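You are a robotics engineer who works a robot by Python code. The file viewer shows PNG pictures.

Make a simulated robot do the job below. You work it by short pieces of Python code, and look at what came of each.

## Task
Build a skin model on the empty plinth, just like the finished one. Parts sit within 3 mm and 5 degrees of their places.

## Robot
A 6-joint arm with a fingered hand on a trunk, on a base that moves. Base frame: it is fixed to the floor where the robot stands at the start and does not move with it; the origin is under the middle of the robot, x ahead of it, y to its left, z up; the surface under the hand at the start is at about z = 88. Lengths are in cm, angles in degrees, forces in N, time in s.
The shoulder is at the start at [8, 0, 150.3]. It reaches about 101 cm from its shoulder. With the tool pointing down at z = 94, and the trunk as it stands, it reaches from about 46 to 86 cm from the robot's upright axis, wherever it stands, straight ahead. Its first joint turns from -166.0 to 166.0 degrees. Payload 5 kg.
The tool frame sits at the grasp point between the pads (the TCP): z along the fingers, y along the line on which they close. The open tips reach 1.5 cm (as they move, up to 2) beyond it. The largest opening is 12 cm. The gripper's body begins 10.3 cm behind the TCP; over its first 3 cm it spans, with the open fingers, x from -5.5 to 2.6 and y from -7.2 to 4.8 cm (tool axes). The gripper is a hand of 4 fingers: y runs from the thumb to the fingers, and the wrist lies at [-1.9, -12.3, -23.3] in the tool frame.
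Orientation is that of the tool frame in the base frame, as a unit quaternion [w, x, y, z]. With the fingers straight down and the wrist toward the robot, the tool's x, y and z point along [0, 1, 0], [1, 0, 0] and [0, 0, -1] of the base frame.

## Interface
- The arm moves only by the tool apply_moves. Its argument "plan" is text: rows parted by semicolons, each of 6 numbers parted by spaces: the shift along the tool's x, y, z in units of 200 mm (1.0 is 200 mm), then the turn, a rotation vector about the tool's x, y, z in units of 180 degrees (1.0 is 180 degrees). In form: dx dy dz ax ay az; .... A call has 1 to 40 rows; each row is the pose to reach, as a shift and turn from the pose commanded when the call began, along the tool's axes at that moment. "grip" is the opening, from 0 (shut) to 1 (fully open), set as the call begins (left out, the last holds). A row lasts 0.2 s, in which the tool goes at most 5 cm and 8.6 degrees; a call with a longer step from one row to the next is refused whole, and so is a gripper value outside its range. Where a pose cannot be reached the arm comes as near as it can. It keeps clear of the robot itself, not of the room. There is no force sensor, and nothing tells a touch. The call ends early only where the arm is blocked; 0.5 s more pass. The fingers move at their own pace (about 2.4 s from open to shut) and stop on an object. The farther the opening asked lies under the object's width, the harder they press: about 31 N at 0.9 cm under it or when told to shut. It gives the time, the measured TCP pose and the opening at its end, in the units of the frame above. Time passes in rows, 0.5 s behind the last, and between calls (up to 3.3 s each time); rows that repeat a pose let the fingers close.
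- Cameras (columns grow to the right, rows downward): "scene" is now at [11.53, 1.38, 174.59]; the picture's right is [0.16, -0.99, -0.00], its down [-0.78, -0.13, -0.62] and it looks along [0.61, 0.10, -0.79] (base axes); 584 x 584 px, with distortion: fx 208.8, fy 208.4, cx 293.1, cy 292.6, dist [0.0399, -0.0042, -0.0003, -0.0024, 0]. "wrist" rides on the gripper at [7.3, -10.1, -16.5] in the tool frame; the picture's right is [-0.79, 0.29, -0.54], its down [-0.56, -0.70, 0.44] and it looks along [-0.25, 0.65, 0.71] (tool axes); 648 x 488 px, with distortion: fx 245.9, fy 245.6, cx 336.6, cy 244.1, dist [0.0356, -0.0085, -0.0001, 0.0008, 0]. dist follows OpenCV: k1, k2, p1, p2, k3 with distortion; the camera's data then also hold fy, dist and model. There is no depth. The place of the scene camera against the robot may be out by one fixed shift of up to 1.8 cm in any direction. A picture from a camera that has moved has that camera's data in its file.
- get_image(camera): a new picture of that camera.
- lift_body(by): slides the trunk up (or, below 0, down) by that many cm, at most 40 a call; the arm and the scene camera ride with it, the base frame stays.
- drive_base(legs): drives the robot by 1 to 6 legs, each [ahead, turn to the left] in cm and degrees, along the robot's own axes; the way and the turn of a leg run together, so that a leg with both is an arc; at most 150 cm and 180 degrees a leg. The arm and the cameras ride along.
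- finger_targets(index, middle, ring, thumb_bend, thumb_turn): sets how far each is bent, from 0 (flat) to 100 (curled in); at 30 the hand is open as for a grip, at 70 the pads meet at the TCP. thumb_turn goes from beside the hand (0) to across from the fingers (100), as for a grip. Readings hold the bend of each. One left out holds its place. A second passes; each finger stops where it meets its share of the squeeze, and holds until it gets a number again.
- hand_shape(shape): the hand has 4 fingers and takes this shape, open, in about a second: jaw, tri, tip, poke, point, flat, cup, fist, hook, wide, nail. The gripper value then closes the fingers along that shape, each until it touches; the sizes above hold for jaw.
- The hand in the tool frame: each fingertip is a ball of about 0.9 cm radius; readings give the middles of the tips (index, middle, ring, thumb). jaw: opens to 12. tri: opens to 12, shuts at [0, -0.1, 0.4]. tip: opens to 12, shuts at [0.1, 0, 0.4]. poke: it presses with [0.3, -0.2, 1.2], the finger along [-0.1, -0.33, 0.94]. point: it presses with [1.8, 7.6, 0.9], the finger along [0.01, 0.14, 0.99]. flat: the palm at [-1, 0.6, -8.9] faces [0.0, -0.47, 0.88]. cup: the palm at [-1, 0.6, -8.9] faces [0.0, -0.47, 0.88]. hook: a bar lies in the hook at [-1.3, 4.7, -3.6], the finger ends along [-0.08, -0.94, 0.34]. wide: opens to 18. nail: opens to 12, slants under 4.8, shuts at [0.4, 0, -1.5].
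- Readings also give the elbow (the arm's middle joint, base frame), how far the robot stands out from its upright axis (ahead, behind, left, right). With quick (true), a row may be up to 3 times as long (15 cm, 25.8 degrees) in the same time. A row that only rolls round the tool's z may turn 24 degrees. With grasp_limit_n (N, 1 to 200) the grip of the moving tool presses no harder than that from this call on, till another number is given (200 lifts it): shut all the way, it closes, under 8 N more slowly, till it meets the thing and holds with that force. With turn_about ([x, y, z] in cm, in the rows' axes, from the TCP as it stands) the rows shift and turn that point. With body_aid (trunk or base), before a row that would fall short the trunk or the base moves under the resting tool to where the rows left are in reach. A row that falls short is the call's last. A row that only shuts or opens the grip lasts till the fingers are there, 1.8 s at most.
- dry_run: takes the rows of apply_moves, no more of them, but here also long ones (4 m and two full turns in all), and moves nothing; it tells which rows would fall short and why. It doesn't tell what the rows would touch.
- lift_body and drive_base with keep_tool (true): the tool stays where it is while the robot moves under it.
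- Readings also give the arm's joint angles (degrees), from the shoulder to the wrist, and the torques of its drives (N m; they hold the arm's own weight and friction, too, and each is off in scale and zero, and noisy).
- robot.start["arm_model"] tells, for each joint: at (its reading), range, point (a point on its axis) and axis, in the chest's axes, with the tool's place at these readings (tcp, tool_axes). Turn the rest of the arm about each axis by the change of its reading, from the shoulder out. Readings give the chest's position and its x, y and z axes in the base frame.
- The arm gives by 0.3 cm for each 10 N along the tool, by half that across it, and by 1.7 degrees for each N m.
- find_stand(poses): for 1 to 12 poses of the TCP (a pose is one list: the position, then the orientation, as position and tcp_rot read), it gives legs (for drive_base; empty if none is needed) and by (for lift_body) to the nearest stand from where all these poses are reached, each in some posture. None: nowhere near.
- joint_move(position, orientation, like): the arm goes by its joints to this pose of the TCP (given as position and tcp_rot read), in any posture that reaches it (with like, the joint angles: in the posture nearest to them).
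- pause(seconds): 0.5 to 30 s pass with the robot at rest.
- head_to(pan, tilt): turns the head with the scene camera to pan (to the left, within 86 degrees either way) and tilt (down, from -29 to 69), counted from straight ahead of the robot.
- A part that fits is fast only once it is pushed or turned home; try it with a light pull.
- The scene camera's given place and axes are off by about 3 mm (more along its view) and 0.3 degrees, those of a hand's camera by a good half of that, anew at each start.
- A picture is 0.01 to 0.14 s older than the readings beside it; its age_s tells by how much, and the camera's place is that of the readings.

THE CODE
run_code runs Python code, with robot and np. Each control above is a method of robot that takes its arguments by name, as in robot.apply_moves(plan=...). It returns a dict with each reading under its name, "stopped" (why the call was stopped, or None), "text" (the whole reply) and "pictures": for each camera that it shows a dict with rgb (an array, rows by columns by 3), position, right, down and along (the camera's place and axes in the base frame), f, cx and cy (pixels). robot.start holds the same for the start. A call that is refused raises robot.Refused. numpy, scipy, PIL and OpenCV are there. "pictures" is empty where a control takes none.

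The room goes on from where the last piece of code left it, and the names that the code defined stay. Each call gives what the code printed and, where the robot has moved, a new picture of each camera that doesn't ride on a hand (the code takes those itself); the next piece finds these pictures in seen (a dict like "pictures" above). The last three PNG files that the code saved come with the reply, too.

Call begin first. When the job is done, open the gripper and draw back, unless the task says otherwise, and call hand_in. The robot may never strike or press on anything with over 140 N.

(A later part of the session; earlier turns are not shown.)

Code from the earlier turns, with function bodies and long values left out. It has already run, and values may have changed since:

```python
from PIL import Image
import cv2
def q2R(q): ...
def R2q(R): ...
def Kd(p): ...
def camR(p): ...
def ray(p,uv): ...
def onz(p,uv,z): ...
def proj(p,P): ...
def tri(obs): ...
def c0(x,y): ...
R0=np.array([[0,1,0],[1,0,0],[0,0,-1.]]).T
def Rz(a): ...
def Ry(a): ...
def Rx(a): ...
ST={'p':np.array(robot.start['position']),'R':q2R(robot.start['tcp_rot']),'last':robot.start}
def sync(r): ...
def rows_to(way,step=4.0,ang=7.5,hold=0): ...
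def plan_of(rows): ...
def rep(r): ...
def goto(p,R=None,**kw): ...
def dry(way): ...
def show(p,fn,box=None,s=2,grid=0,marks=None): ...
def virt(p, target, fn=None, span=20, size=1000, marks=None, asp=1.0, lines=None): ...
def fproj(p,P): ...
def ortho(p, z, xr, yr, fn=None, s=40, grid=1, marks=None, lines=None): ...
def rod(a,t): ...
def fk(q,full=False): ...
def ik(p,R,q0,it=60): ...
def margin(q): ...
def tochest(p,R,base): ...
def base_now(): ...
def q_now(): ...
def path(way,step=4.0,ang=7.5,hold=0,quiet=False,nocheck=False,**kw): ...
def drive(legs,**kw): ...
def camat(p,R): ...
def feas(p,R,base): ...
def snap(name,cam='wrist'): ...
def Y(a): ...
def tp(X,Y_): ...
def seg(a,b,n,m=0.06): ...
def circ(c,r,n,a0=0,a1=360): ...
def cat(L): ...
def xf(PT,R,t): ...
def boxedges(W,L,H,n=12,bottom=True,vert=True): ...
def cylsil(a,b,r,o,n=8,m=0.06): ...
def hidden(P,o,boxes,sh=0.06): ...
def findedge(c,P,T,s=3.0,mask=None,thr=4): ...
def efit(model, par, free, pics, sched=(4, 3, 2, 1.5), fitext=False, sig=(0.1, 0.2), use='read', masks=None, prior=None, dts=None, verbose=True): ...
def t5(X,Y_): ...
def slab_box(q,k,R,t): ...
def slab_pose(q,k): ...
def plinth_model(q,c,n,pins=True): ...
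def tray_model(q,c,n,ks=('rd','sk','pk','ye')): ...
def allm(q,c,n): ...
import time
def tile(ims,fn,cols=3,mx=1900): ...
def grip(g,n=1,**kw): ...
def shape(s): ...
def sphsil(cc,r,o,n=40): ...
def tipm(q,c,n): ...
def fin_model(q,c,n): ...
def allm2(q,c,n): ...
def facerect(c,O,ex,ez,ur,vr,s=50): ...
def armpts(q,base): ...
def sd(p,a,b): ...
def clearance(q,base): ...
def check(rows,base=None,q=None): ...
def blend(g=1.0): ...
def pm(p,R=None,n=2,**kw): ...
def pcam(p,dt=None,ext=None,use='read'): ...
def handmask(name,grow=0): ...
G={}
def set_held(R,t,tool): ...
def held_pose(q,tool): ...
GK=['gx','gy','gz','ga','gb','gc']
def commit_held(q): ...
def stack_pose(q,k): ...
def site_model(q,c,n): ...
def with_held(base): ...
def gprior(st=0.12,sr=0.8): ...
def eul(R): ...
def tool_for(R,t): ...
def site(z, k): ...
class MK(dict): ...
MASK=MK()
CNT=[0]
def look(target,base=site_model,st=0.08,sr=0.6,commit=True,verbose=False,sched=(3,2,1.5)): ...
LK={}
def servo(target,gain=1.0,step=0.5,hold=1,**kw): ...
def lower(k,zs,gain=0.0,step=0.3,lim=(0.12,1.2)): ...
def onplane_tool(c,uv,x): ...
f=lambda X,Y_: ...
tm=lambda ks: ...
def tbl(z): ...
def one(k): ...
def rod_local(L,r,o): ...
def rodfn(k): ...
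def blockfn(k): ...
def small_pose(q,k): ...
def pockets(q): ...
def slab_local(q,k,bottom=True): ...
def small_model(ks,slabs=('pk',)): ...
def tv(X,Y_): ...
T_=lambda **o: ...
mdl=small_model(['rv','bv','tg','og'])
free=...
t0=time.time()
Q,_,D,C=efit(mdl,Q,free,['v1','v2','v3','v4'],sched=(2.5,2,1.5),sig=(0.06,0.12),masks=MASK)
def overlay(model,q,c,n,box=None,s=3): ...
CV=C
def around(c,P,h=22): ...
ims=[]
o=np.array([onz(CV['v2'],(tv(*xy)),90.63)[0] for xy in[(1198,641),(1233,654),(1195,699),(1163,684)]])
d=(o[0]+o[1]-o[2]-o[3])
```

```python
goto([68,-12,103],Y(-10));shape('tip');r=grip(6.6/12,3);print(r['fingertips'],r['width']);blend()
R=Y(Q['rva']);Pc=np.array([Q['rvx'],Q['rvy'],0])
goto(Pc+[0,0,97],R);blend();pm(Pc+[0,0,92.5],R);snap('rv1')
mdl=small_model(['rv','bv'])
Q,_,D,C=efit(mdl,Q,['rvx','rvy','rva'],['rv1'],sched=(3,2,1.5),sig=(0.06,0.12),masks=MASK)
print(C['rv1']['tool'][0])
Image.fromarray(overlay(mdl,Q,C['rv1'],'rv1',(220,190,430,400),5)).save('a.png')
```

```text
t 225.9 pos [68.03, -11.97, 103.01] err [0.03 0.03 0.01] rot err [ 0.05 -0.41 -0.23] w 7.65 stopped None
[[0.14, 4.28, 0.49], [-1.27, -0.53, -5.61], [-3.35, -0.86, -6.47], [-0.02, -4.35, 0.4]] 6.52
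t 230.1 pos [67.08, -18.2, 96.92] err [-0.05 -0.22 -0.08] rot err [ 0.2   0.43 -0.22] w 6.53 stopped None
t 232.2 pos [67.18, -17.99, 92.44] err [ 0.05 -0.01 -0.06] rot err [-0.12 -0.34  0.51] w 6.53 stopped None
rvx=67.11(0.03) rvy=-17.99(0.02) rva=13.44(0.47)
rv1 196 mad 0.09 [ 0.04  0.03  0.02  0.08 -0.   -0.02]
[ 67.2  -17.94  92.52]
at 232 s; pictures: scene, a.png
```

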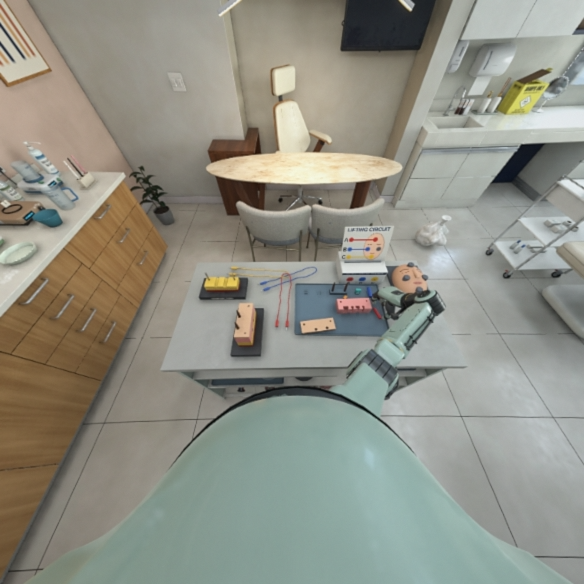

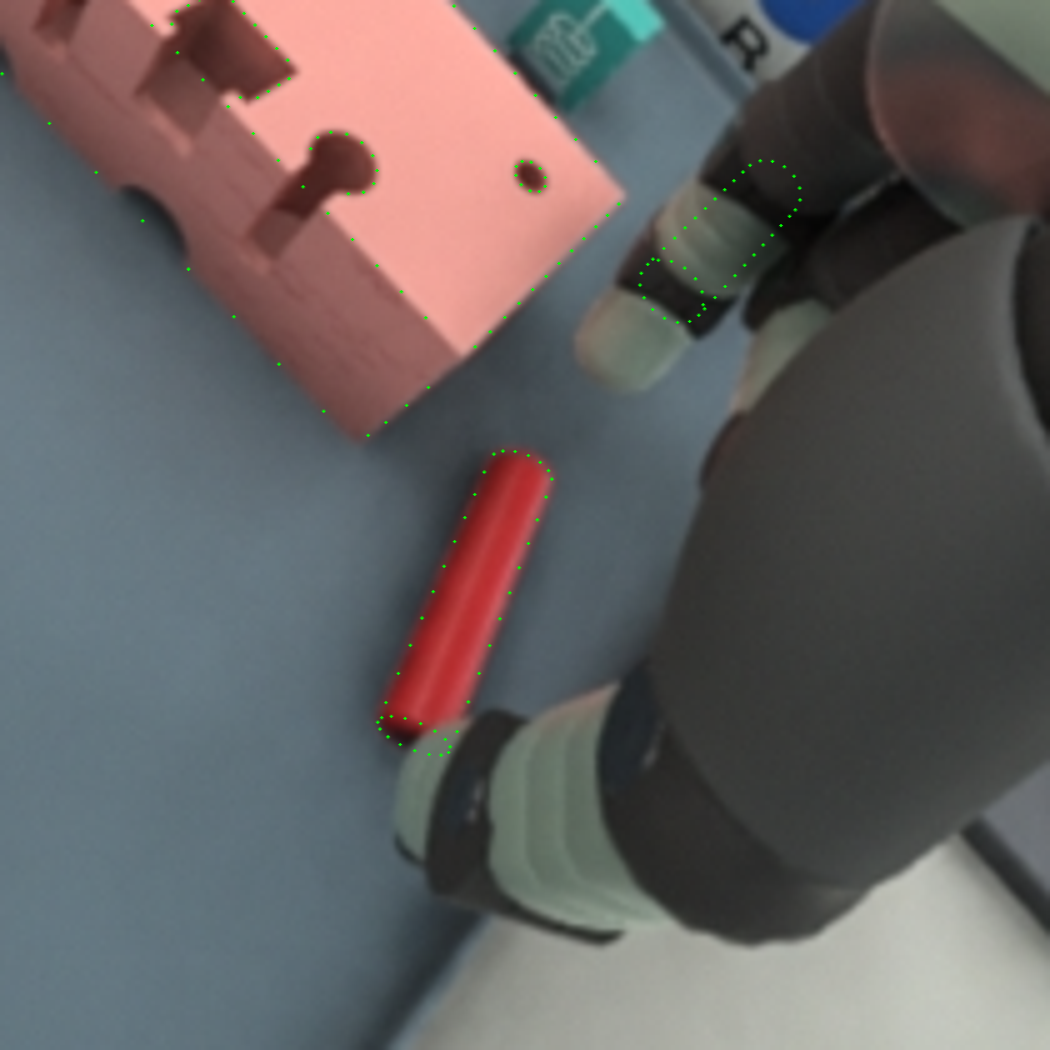

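```python
def tool_move(P,R,tool,**kw):
    tp_,tR=tool;return goto(ST['p']+np.array(P)-tp_,(R@tR.T)@ST['R'],**kw)
R=Y(Q['rva']);Pc=np.array([Q['rvx'],Q['rvy'],0])-R@[0.05,0,0]
tool_move(Pc+[0,0,90.05],R,C['rv1']['tool'],step=0.7,hold=1);snap('rv2');print(ST['last']['fingertips'],ST['last']['joint torques'])
r=grip(0,8,grasp_limit_n=7);rep(r);print(r['fingertips']);snap('rv3')
goto(ST['p']+[0,0,2.5],None,step=0.7);snap('rv4');print(ST['last']['fingertips'])
tile([show(n,None,(270,230,390,380),5) for n in('rv2','rv3','rv4')],'a.png',3)
```

```text
t 233.3 pos [67.14, -18.11, 90.11] err [ 0.09 -0.03  0.08] rot err [-0.11 -0.02  0.59] w 6.53 stopped None
[[0.14, 4.28, 0.49], [-1.27, -0.53, -5.61], [-3.35, -0.86, -6.47], [-0.02, -4.35, 0.4]] [0.01, 37.57, 0.41, 10.59, 1.43, 0.31, -0.35]
t 235.6 pos [67.13, -18.11, 90.15] err [ 0.08 -0.03  0.12] rot err [-0.2   0.05  0.42] w 5.17 stopped None
[[0.1, 3.47, 0.5], [-1.09, -0.32, -6.91], [-3.37, -0.63, -7.74], [-0.03, -3.64, 0.39]]
t 236.8 pos [67.11, -17.93, 92.42] err [ 0.06  0.15 -0.11] rot err [-0.18 -0.11  0.59] w 5.17 stopped None
[[0.1, 3.47, 0.5], [-1.09, -0.32, -6.91], [-3.27, -0.46, -7.73], [-0.03, -3.64, 0.39]]
at 237 s; pictures: scene, a.png
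```

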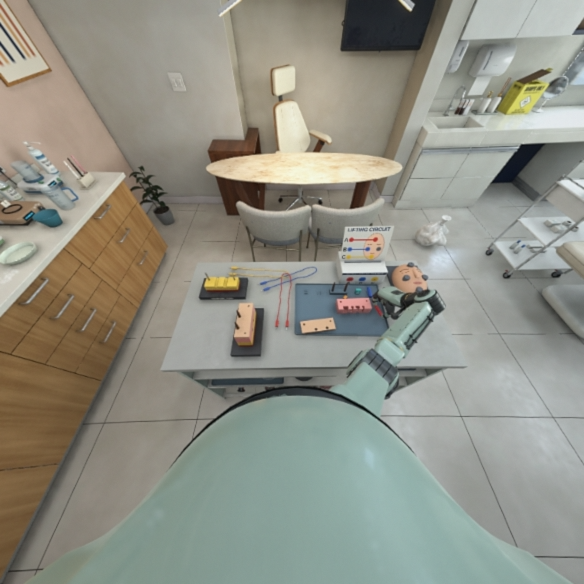

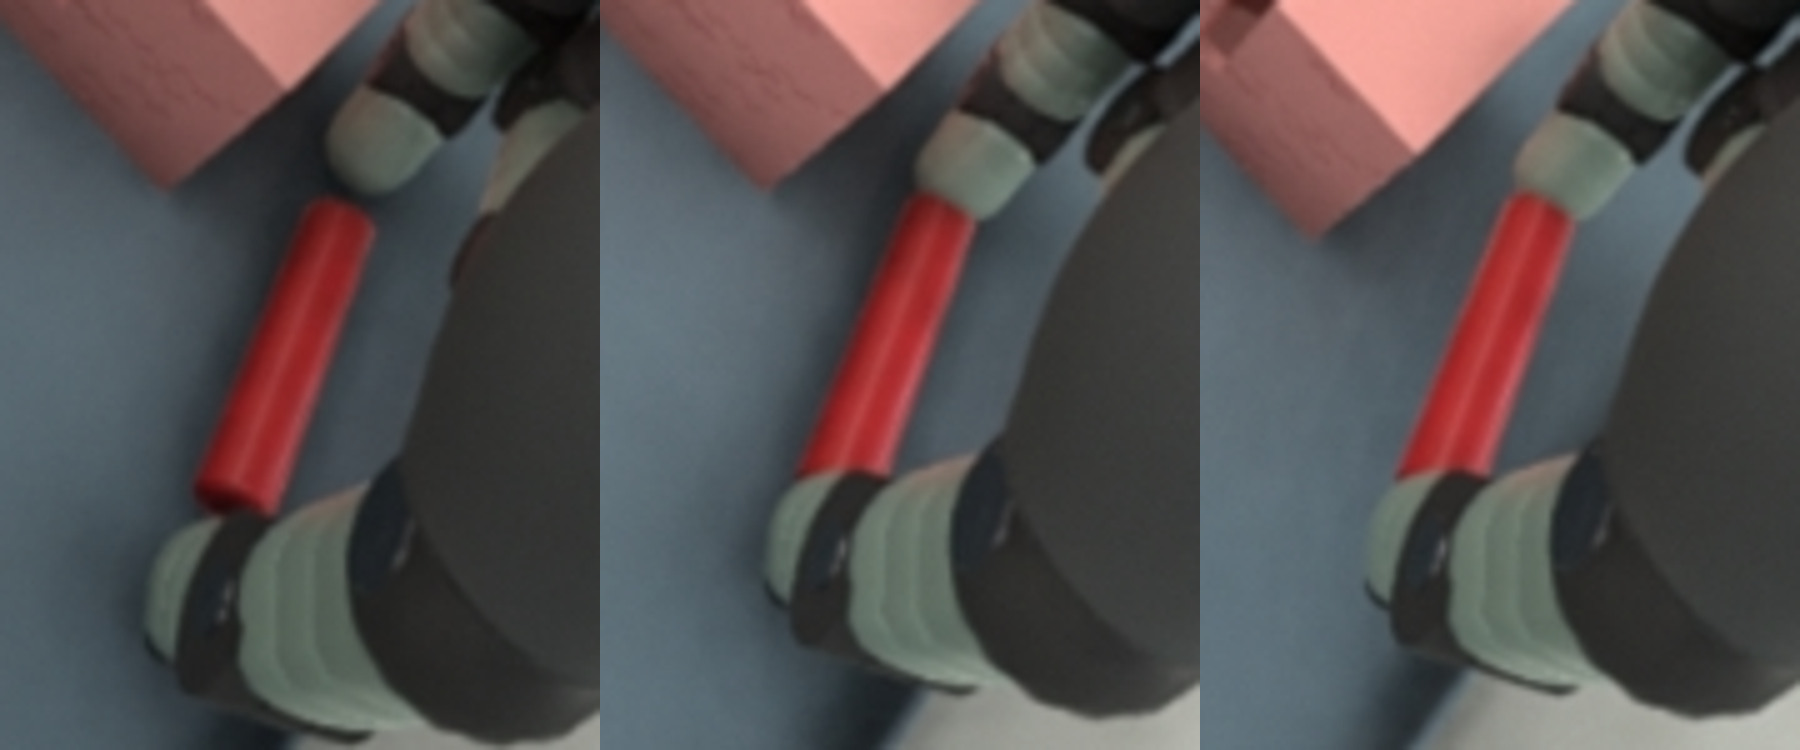

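```python
_,_,D,C=efit(mdl,Q,[],['rv2'],sched=(3,2,1.5),sig=(0.06,0.12),masks=MASK)
G['k']='rv';G['fn']=rodfn('rv');set_held(*small_pose(Q,'rv'),C['rv2']['tool']);print(G['t'],eul(R0@G['R']))
pr=dict(gx=(0,.2),gy=(0,.08),gz=(0,.05),ga=(0,.01),gb=(0,1.5),gc=(0,1.5))
q,_,_,C=efit(with_held(None),Q,GK,['rv4'],sched=(3,2,1.5),sig=None,masks=MASK,prior=pr)
commit_held(q);print(G['t'],eul(R0@G['R']))
def groove(y,dz):
    R,t=stack_pose(Q,'ye');return R,t+R@[0,y,dz]
Q,_,_,_=efit(site_model,Q,['g1y','g1r','g2y','g2r'],['c2','c3'],sched=(2,1.5),sig=(0.08,0.15),masks=MASK)
P,R=tool_for(*groove(Q['g1y'],2.0))
path([([67,-18,98],None),([70,-8,106],Y(0)),([86,32,108],R),(P+[0,0,9],R)],step=3.5);blend();pm(P+[0,0,6],R,n=1);goto(P,R,step=1.5)
def look(target,base=site_model,st=0.08,sr=0.6,commit=True,verbose=False,sched=(3,2,1.5),pr=None,box=(190,190,420,420),s=4):
    CNT[0]+=1;n='s%d'%CNT[0];snap(n)
    q,_,D,C=efit(with_held(base),Q,GK,[n],sched=sched,sig=(0.08,0.15),masks=MASK,prior=pr or gprior(st,sr),verbose=verbose)
    Rh,th=held_pose(q,C[n]['tool']);Rt,tt=target
    print(n,'off',Rt.T@(th-tt),'rot',eul(Rt.T@Rh),'| slip',np.array([q[k] for k in GK]),'| dt',D[n][:3])
    im=overlay(with_held(base),q,C[n],n,box,s)
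    if commit: commit_held(q)
    LK.update(n=n,tool=C[n]['tool'],im=im,obj=(Rh,th),cam=C[n]);return im
prr=dict(gx=(0,.04),gy=(0,.04),gz=(0,.03),ga=(0,.01),gb=(0,.5),gc=(0,.5))
Image.fromarray(look(groove(Q['g1y'],2.0),pr=prr,s=5)).save('a.png')
```

```text
rv2 187 mad 0.08 [ 0.03  0.06 -0.02  0.1   0.02 -0.09]
[ 0.04 -0.11  0.71] [-0.16 -0.29 -0.11]
gx=0.11(0.04) gy=0.03(0.02) gz=-0.00(0.05) ga=-0.00(0.01) gb=0.51(0.92) gc=0.29(0.51)
rv4 35 mad 0.22 None
[ 0.07 -0.    0.72] [-0.17  0.22  0.18]
g1y=2.20(0.02) g1r=0.69(0.02) g2y=-2.01(0.02) g2r=0.88(0.02)
c2 272 mad 0.15 [ 0.   -0.07  0.1   0.01 -0.01 -0.01]
c3 283 mad 0.20 [ 0.06 -0.01  0.04 -0.04 -0.03 -0.03]
t 242.5 pos [87.02, 55.99, 106.87] err [-0.38  0.15 -0.07] rot err [-0.17 -0.25  0.24] w 5.15 stopped None
t 243.7 pos [87.29, 55.81, 103.96] err [-0.11 -0.03  0.02] rot err [ 0.   -0.09 -0.08] w 5.11 stopped None
t 245.0 pos [87.3, 55.98, 98.14] err [-0.1   0.14  0.2 ] rot err [-0.07  0.15 -0.08] w 5.11 stopped None
s27 off [-0.02  0.1   0.19] rot [-0.07  0.16 -0.24] | slip [ 0.01 -0.03  0.    0.    0.05 -0.06] | dt [ 0.08 -0.   -0.05]
at 245 s; pictures: scene, a.png
```

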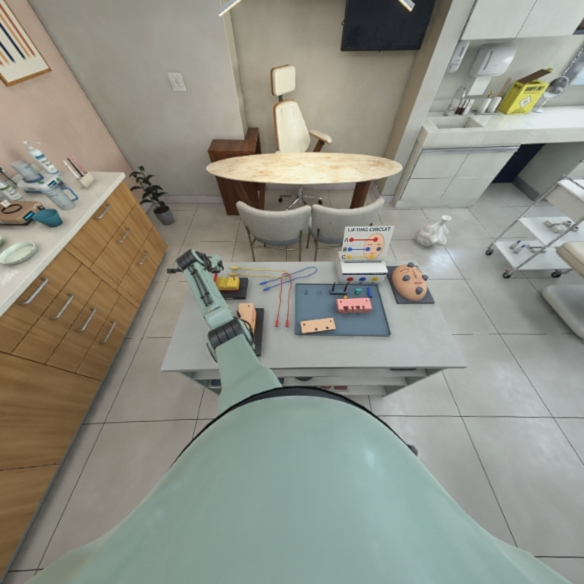

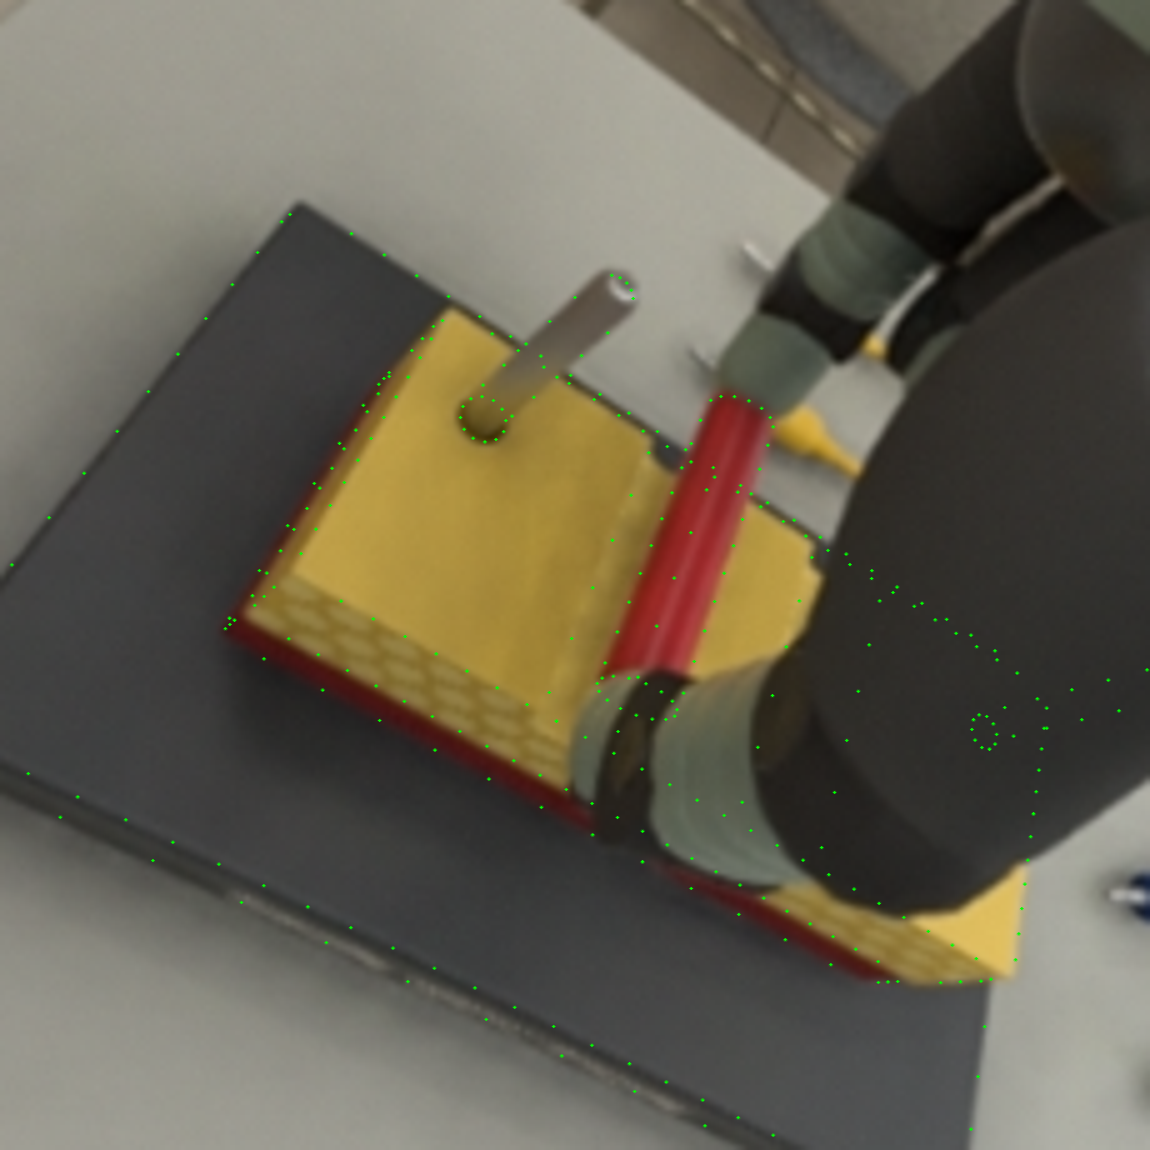

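```python
servo(groove(Q['g1y'],0.5),step=0.4);look(groove(Q['g1y'],0.5),pr=prr)
servo(groove(Q['g1y'],0.0),0.7,step=0.25);i1=look(groove(Q['g1y'],0.0),pr=prr,box=(240,220,400,400),s=5);print(ST['last']['joint torques'])
r=grip(6.6/12,5);snap('rv5')
goto(ST['p']+[0,0,8.5],None,step=1.5);blend();goto([83,50,104],Y(-8));snap('rv6')
tile([i1,show('rv5',None,(240,220,400,400),5),show('rv6',None,(170,170,330,350),5)],'a.png',3)
```

```text
t 246.3 pos [87.35, 55.84, 96.37] err [-0.06  0.11  0.12] rot err [-0.13  0.16 -0.33] w 5.11 stopped None
s28 off [ 0.03 -0.03 -0.08] rot [-0.07  0.1  -0.36] | slip [-0.    0.01 -0.01  0.   -0.02 -0.11] | dt [ 0.04 -0.   -0.01]
t 246.9 pos [87.24, 55.86, 95.87] err [-0.15  0.1   0.04] rot err [-0.33  0.4  -0.01] w 5.11 stopped None
s29 off [-0.04 -0.03 -0.04] rot [-0.16  0.16  0.13] | slip [ 0.01  0.01 -0.   -0.    0.06 -0.  ] | dt [ 0.12 -0.03  0.04]
[-0.27, 39.63, 0.4, 11.08, -0.67, 0.92, -0.26]
t 250.5 pos [87.17, 55.82, 104.44] err [-0.22  0.06  0.11] rot err [-0.33  0.4  -0.01] w 6.64 stopped None
t 251.3 pos [83.05, 49.79, 103.86] err [ 0.05 -0.21 -0.14] rot err [ 0.04 -0.57 -0.11] w 6.64 stopped None
at 251 s; pictures: scene, a.png
```

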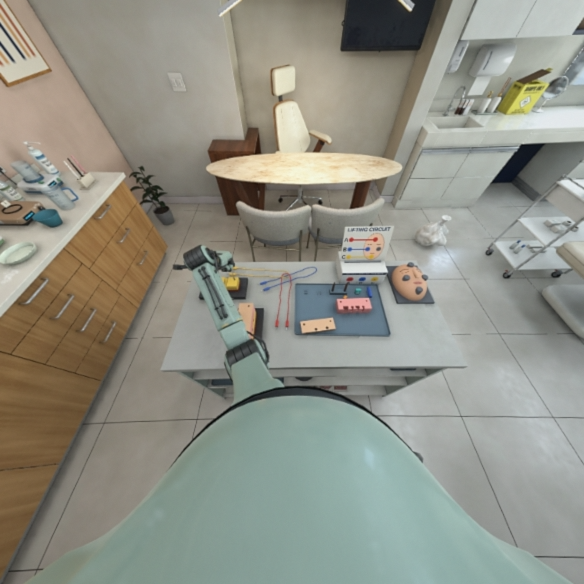

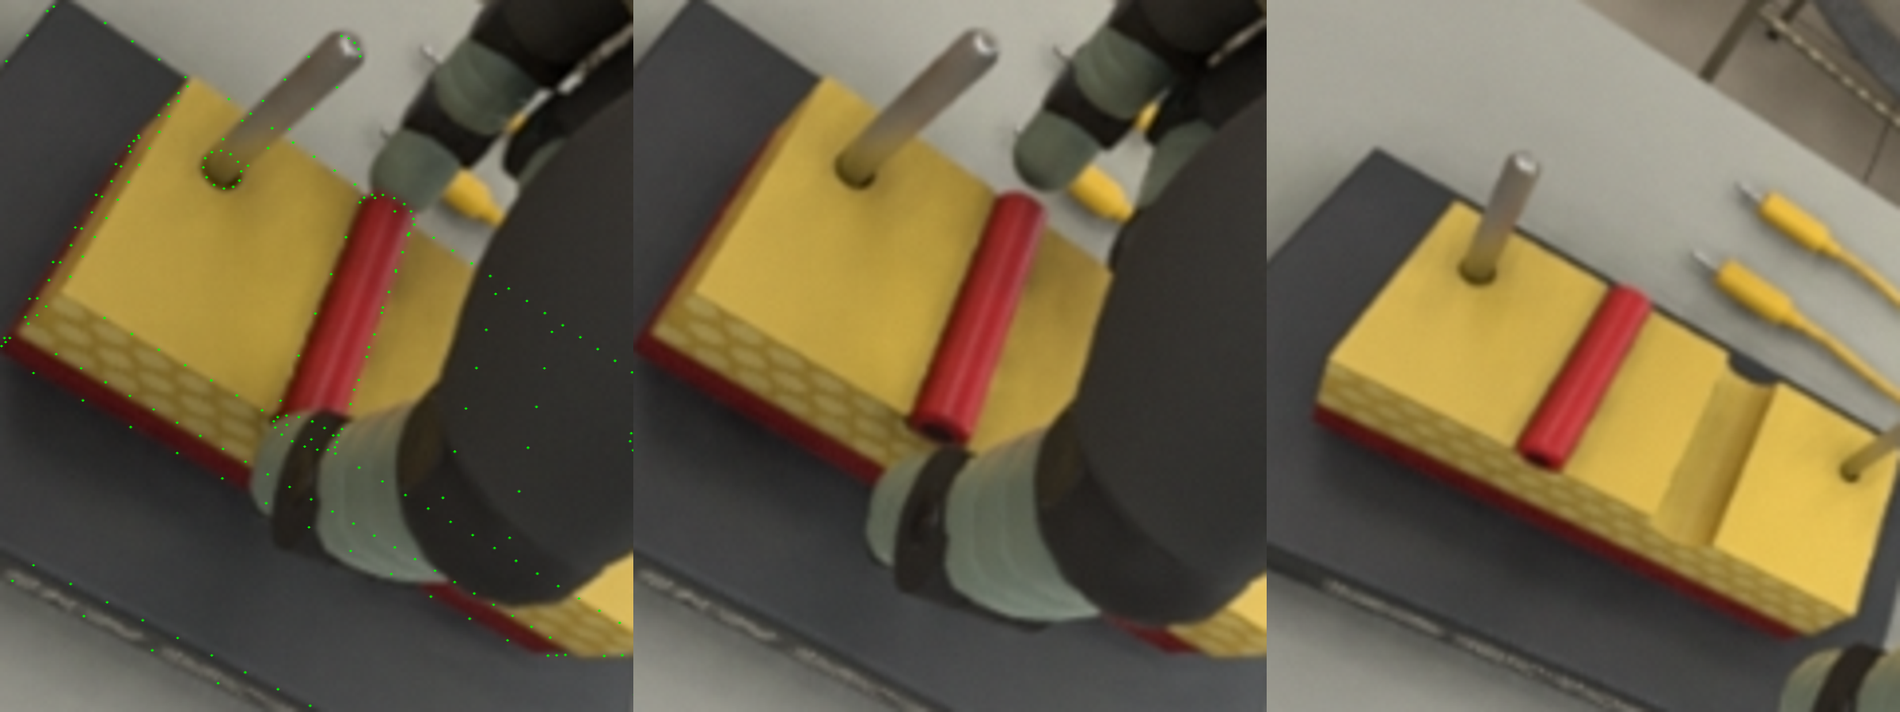

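```python
path([([84,46,111],Y(-4)),([80,25,110],None),([71,-12,104],None)]);blend()
r=grip(1,4);ft=np.array(r['fingertips']);print(ft)
R=Y(-3);ax=Rz(Q['bva'])@[1,0,0];cb=np.array([Q['bvx'],Q['bvy'],0])
Pg=cb+ax*(Q['bvL']/2+1.05)+[0,0,90.15]-R@ft[0]
goto(Pg+[0,0,10],R);blend();pm(Pg+[0,0,2.8],R,step=2);snap('b1')
mdl=small_model(['bv','tg'])
Q,_,D,C=efit(mdl,Q,['bvx','bvy','bva'],['b1'],sched=(3,2,1.5),sig=(0.06,0.12),masks=MASK)
print(C['b1']['tool'][0],Pg)
Image.fromarray(overlay(mdl,Q,C['b1'],'b1',(220,150,470,400),5)).save('a.png')
```

```text
t 255.6 pos [71.08, -11.95, 103.72] err [ 0.08  0.05 -0.28] rot err [ 0.23 -0.41 -0.37] w 6.64 stopped None
[[-0.03  6.38  0.44]
 [-1.05 -0.56 -5.65]
 [-3.3  -0.82 -6.59]
 [ 0.01 -7.07  0.18]]
t 262.8 pos [76.24, -17.82, 100.58] err [-0.02  0.   -0.01] rot err [0.17 0.48 0.25] w 11.12 stopped None
t 265.9 pos [76.34, -17.87, 93.44] err [ 0.08 -0.05  0.05] rot err [-0.   -0.16 -0.24] w 11.12 stopped None
bvx=78.89(0.03) bvy=-17.86(0.02) bva=-5.44(0.49)
b1 218 mad 0.15 [ 0.    0.11  0.    0.01 -0.01  0.02]
[ 76.39 -17.69  93.44] [ 76.26 -17.82  90.59]
at 267 s; pictures: scene, a.png
```

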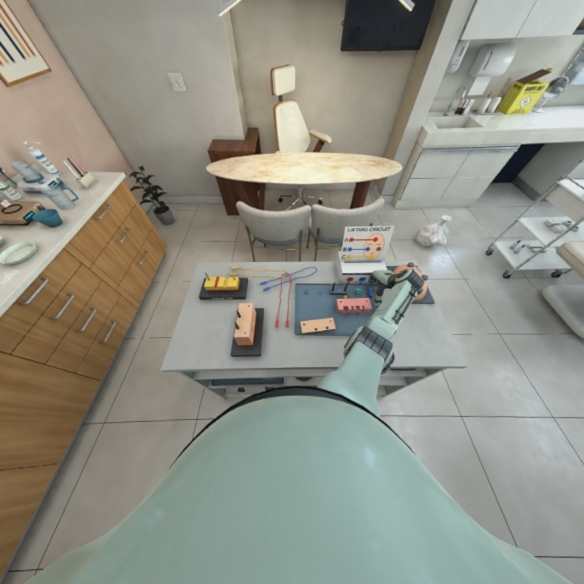

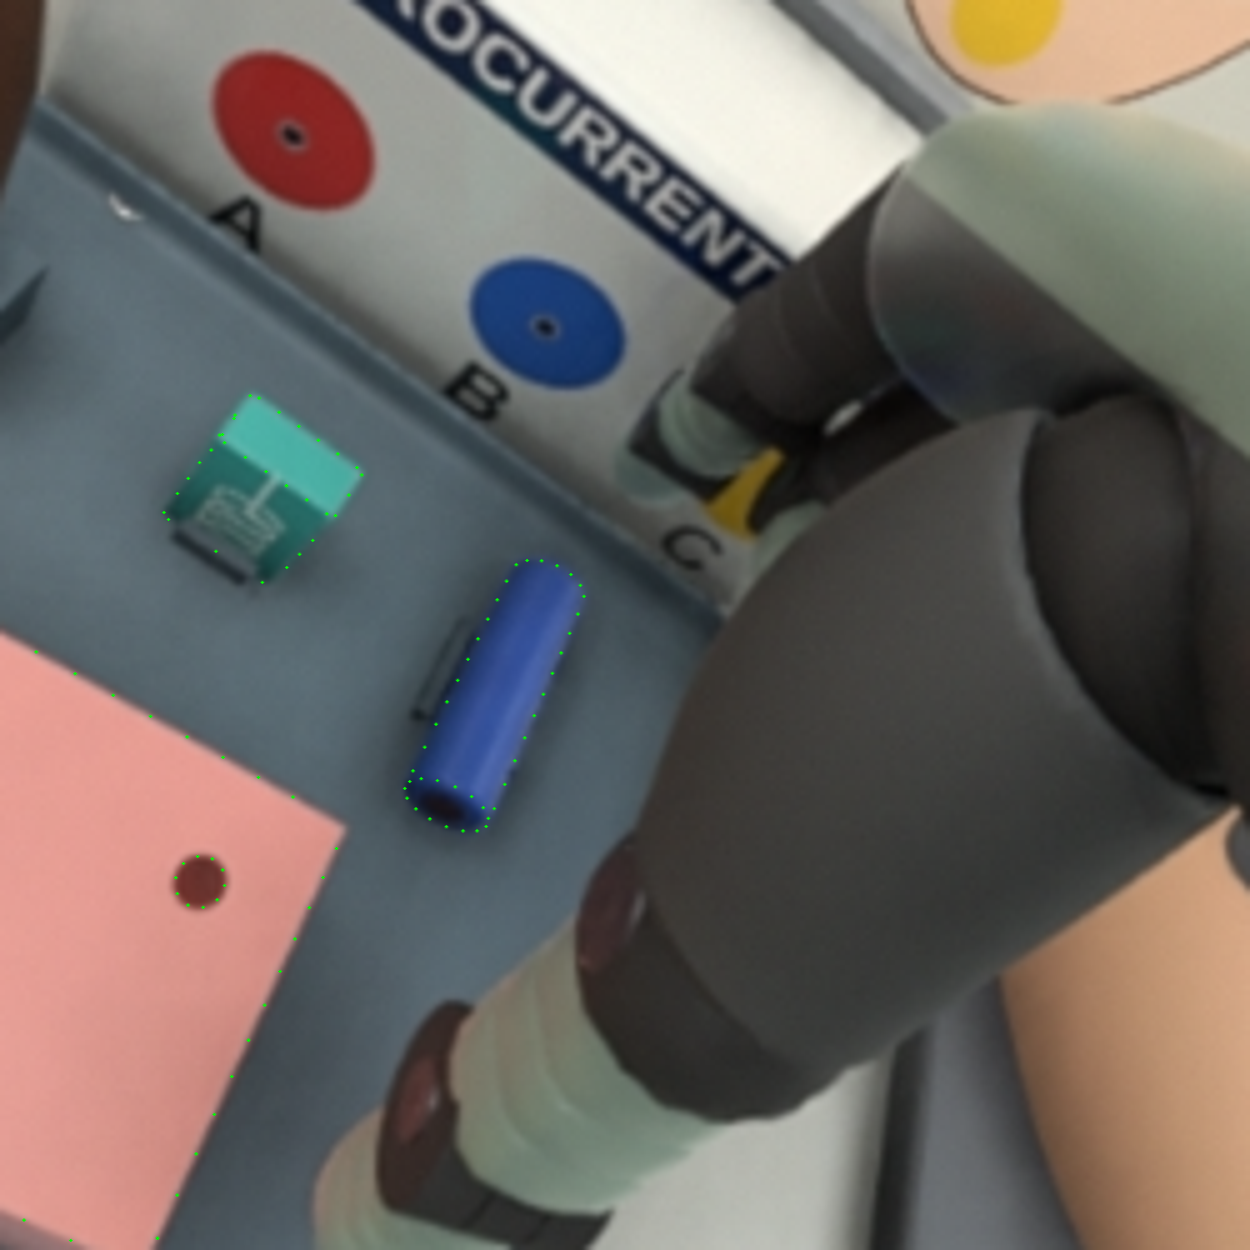

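```python
ft=np.array(ST['last']['fingertips']);print(ft[0])
ax=Rz(Q['bva'])@[1,0,0];cb=np.array([Q['bvx'],Q['bvy'],0])
Pg=cb+ax*(Q['bvL']/2+1.05)+[0,0,90.1]-R@ft[0]
tool_move(Pg,R,C['b1']['tool'],step=0.7,hold=1);snap('b2');print(ST['last']['fingertips'][0])
goto(ST['p']-ax*3.3,None,step=0.3);snap('b3')
path([(ST['p']+ax*0.4,None,0.4),(ST['p']+ax*0.4+[0,0,3.5],None,1)]);snap('b4')
tile([show(n,None,(270,200,410,380),4.4) for n in('b2','b3','b4')],'a.png',3)
q=dict(Q);q['bvx']-=3.05*ax[0];q['bvy']-=3.05*ax[1]
Q,_,D,C=efit(mdl,q,['bvx','bvy','bva'],['b4'],sched=(5,3,2,1.5),sig=(0.06,0.12),masks=MASK)
Image.fromarray(overlay(mdl,Q,C['b4'],'b4',(240,180,410,380),4)).save('b.png')
```

```text
[-0.03  6.38  0.44]
t 270.3 pos [76.15, -17.81, 90.54] err [0.01 0.18 0.05] rot err [ 0.1  -0.01  0.12] w 11.12 stopped None
[-0.03, 6.38, 0.44]
t 273.8 pos [72.9, -17.72, 90.67] err [ 0.05 -0.04  0.18] rot err [ 0.1  -0.01  0.12] w 11.12 stopped None
t 276.0 pos [73.48, -17.64, 94.14] err [0.23 0.07 0.15] rot err [-0.07 -0.01  0.12] w 11.12 stopped None
bvx=75.70(0.03) bvy=-17.59(0.02) bva=-4.89(0.56)
b4 230 mad 0.10 [-0.1   0.02 -0.03  0.06  0.06  0.02]
at 277 s; pictures: scene, a.png, b.png
```

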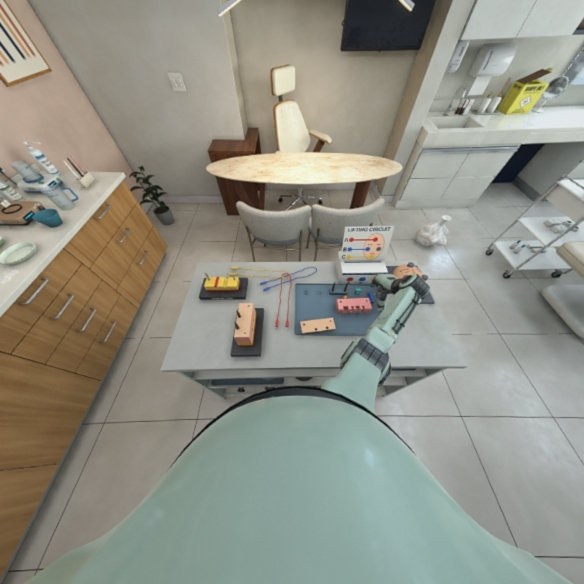

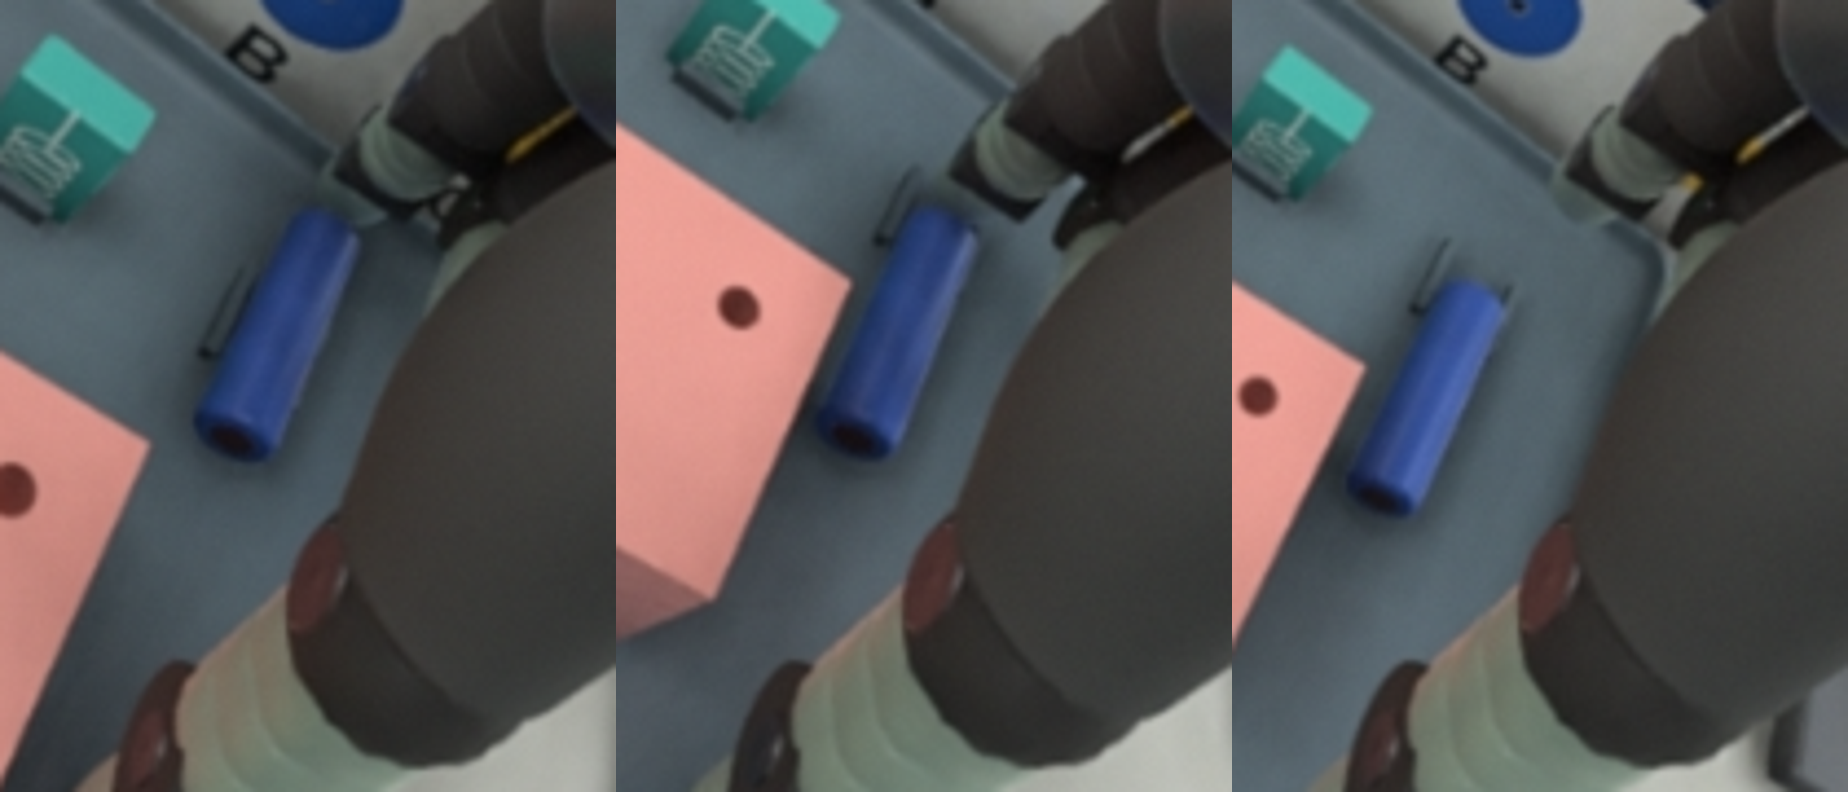

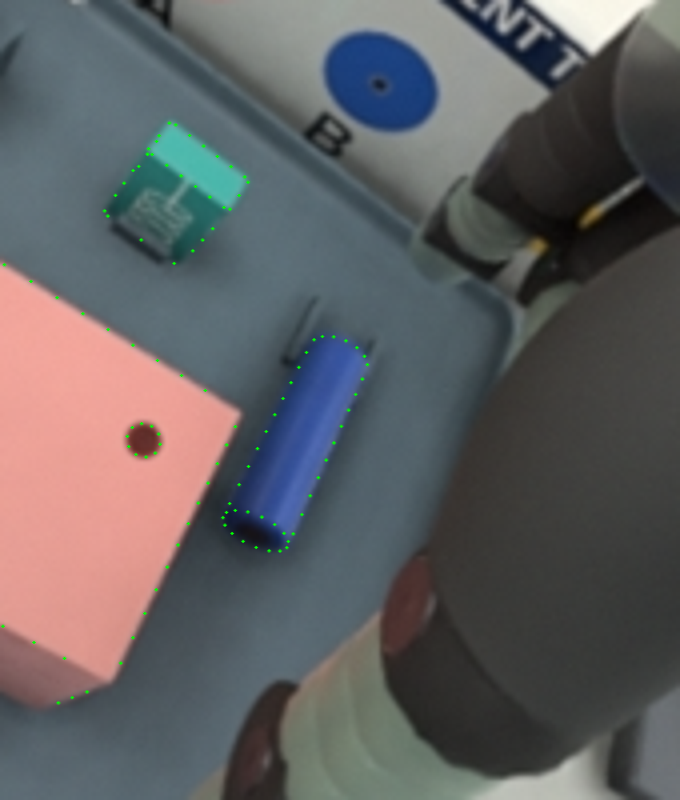

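```python
r=grip(6.6/12,3);blend(.7)
R=Y(Q['bva']);Pc=np.array([Q['bvx'],Q['bvy'],0])-R@[0.05,0,0]
pm(Pc+[0,0,92.5],R);snap('b5')
Q,_,D,C=efit(mdl,Q,['bvx','bvy','bva'],['b5'],sched=(3,2,1.5),sig=(0.06,0.12),masks=MASK)
R=Y(Q['bva']);Pc=np.array([Q['bvx'],Q['bvy'],0])-R@[0.05,0,0]
tool_move(Pc+[0,0,90.2],R,C['b5']['tool'],step=0.7,hold=1);snap('b6')
r=grip(0,8,grasp_limit_n=8);rep(r);print(r['fingertips']);snap('b7')
goto(ST['p']+[0,0,2.5],None,step=0.7);snap('b8');print(ST['last']['fingertips'])
tile([show(n,None,(270,230,390,380),5) for n in('b6','b7','b8')],'a.png',3)
b=base_now()
for th in(-15,-20,-25):
    for cz in(150.3,147):
        m,q=feas([87.1,51.8,95.9],Y(-4)@Ry(th),(*b[:3],cz));print(th,cz,m,clearance(q,(*b[:3],cz)))
```

```text
t 282.5 pos [75.67, -17.66, 92.44] err [-0.03 -0.02 -0.06] rot err [-0.17 -0.15 -0.05] w 6.58 stopped None
bvx=75.71(0.02) bvy=-17.58(0.02) bva=-4.89(0.53)
b5 209 mad 0.16 [ 0.06  0.06  0.02  0.03 -0.06  0.01]
t 283.6 pos [75.68, -17.65, 90.28] err [0.02 0.03 0.06] rot err [-0.45  0.01 -0.1 ] w 6.58 stopped None
t 286.2 pos [75.79, -17.76, 90.51] err [ 0.13 -0.08  0.29] rot err [-0.45  0.01 -0.1 ] w 5.0 stopped None
[[-0.01, 3.39, 0.61], [-1.06, -0.24, -6.98], [-3.3, -0.48, -7.82], [0.0, -3.63, 0.45]]
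t 287.5 pos [75.74, -17.63, 92.68] err [ 0.08  0.05 -0.04] rot err [-0.45  0.01 -0.1 ] w 5.0 stopped None
[[-0.01, 3.39, 0.61], [-1.06, -0.24, -6.98], [-3.3, -0.48, -7.82], [0.0, -3.63, 0.45]]
-15 150.3 40 15.074376490012545
-15 147 45 12.899830112054275
-20 150.3 31 16.578732708130403
-20 147 41 14.052464324275823
-25 150.3 12 19.927580552784327
-25 147 32 15.633689783007549
at 287 s; pictures: scene, a.png
```

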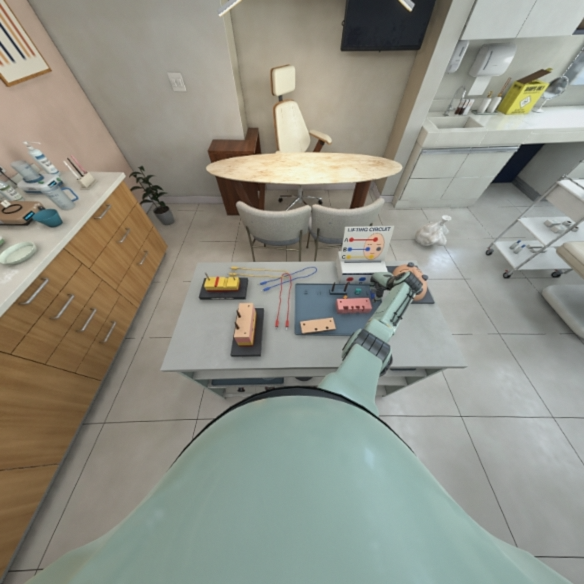

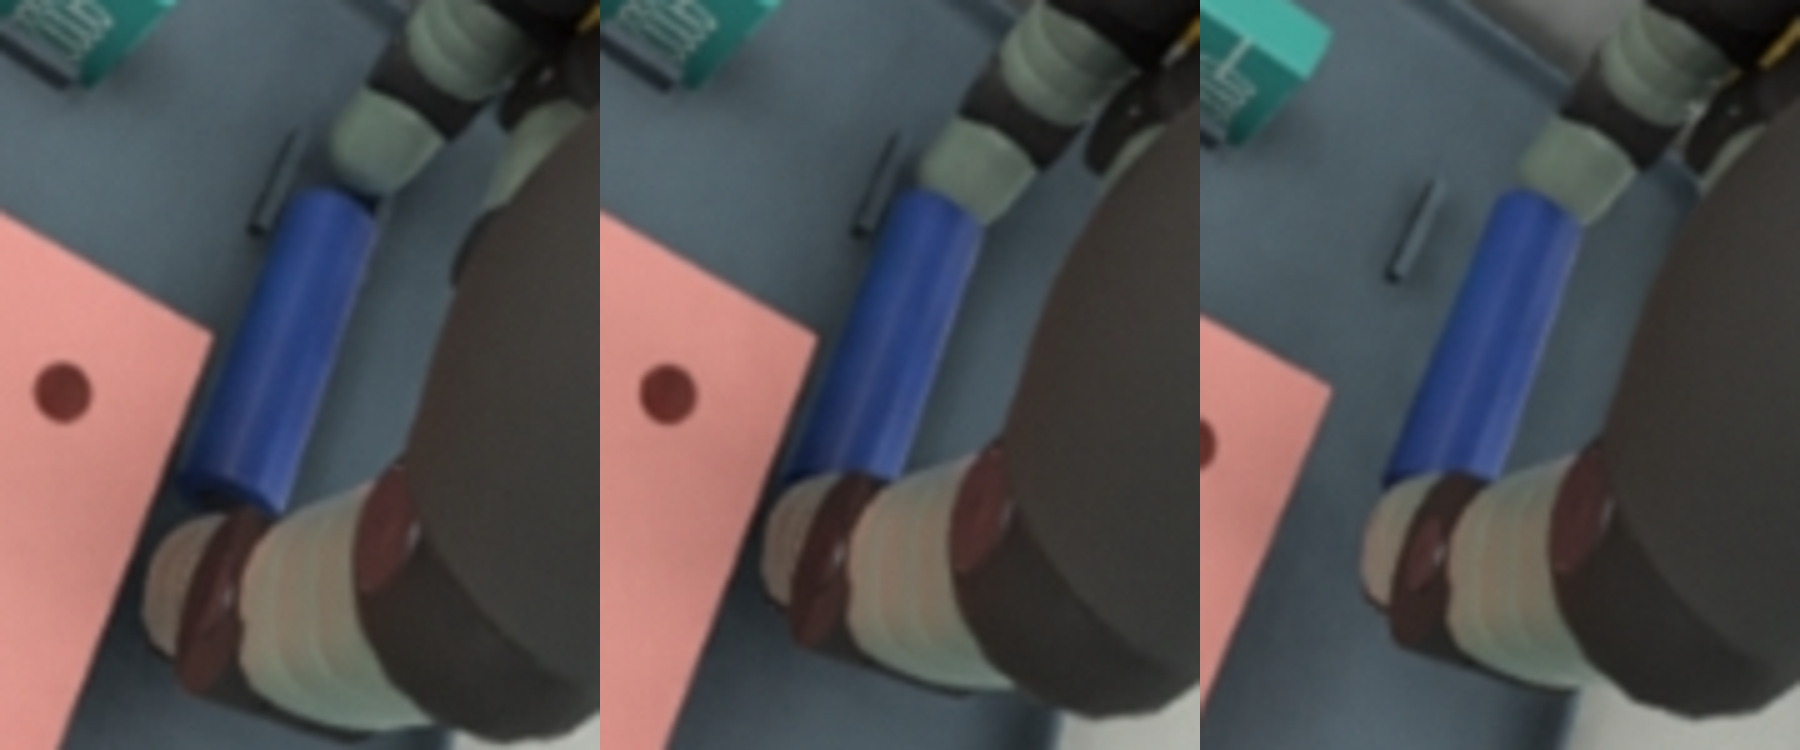

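```python
_,_,D,C=efit(mdl,Q,[],['b6'],sched=(3,2,1.5),sig=(0.06,0.12),masks=MASK)
G['k']='bv';G['fn']=rodfn('bv');set_held(*small_pose(Q,'bv'),C['b6']['tool']);print(G['t'],eul(R0@G['R']))
q,_,_,C=efit(with_held(None),Q,GK,['b8'],sched=(3,2,1.5),sig=None,masks=MASK,prior=pr)
commit_held(q);print(G['t'],eul(R0@G['R']))
def groove2(dz):
    R,t=groove(Q['g2y'],dz);return R@Rx(-20),t
P,R=tool_for(*groove2(2.0));print(P,R[:,2])
path([([75,-17.5,98],None),([72,-10,106],None),([84,32,108],Y(-4)),(P+[0,0,9],R)],step=3.5);blend();pm(P+[0,0,6],R,n=1);goto(P,R,step=1.5)
Image.fromarray(look(groove2(2.0),pr=prr,box=(200,170,450,420),s=5)).save('a.png')
```

```text
b6 204 mad 0.20 [ 0.05  0.    0.02  0.05 -0.   -0.  ]
[ 0.11 -0.05  0.81] [ 0.17 -0.25  0.03]
gx=0.04(0.04) gy=-0.06(0.02) gz=0.02(0.05) ga=0.00(0.01) gb=-0.14(0.93) gc=-0.24(0.47)
b8 33 mad 0.25 None
[ 0.04 -0.01  0.79] [ 0.17 -0.39 -0.21]
[87.14 51.94 97.99] [-0.03 -0.34 -0.94]
t 293.0 pos [87.46, 51.84, 106.99] err [ 0.32 -0.1   0.  ] rot err [-0.12  0.11  0.09] w 4.96 stopped None
t 294.2 pos [87.16, 51.92, 103.87] err [ 0.02 -0.02 -0.12] rot err [ 0.03  0.02 -0.39] w 4.96 stopped None
t 295.4 pos [87.26, 52.1, 97.97] err [ 0.12  0.16 -0.02] rot err [ 0.03  0.02 -0.39] w 4.96 stopped None
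s30 off [0.24 0.09 0.05] rot [-0.08  0.28 -0.44] | slip [-0.01  0.01 -0.01  0.    0.07  0.03] | dt [ 0.08 -0.09  0.1 ]
at 295 s; pictures: scene, a.png
```

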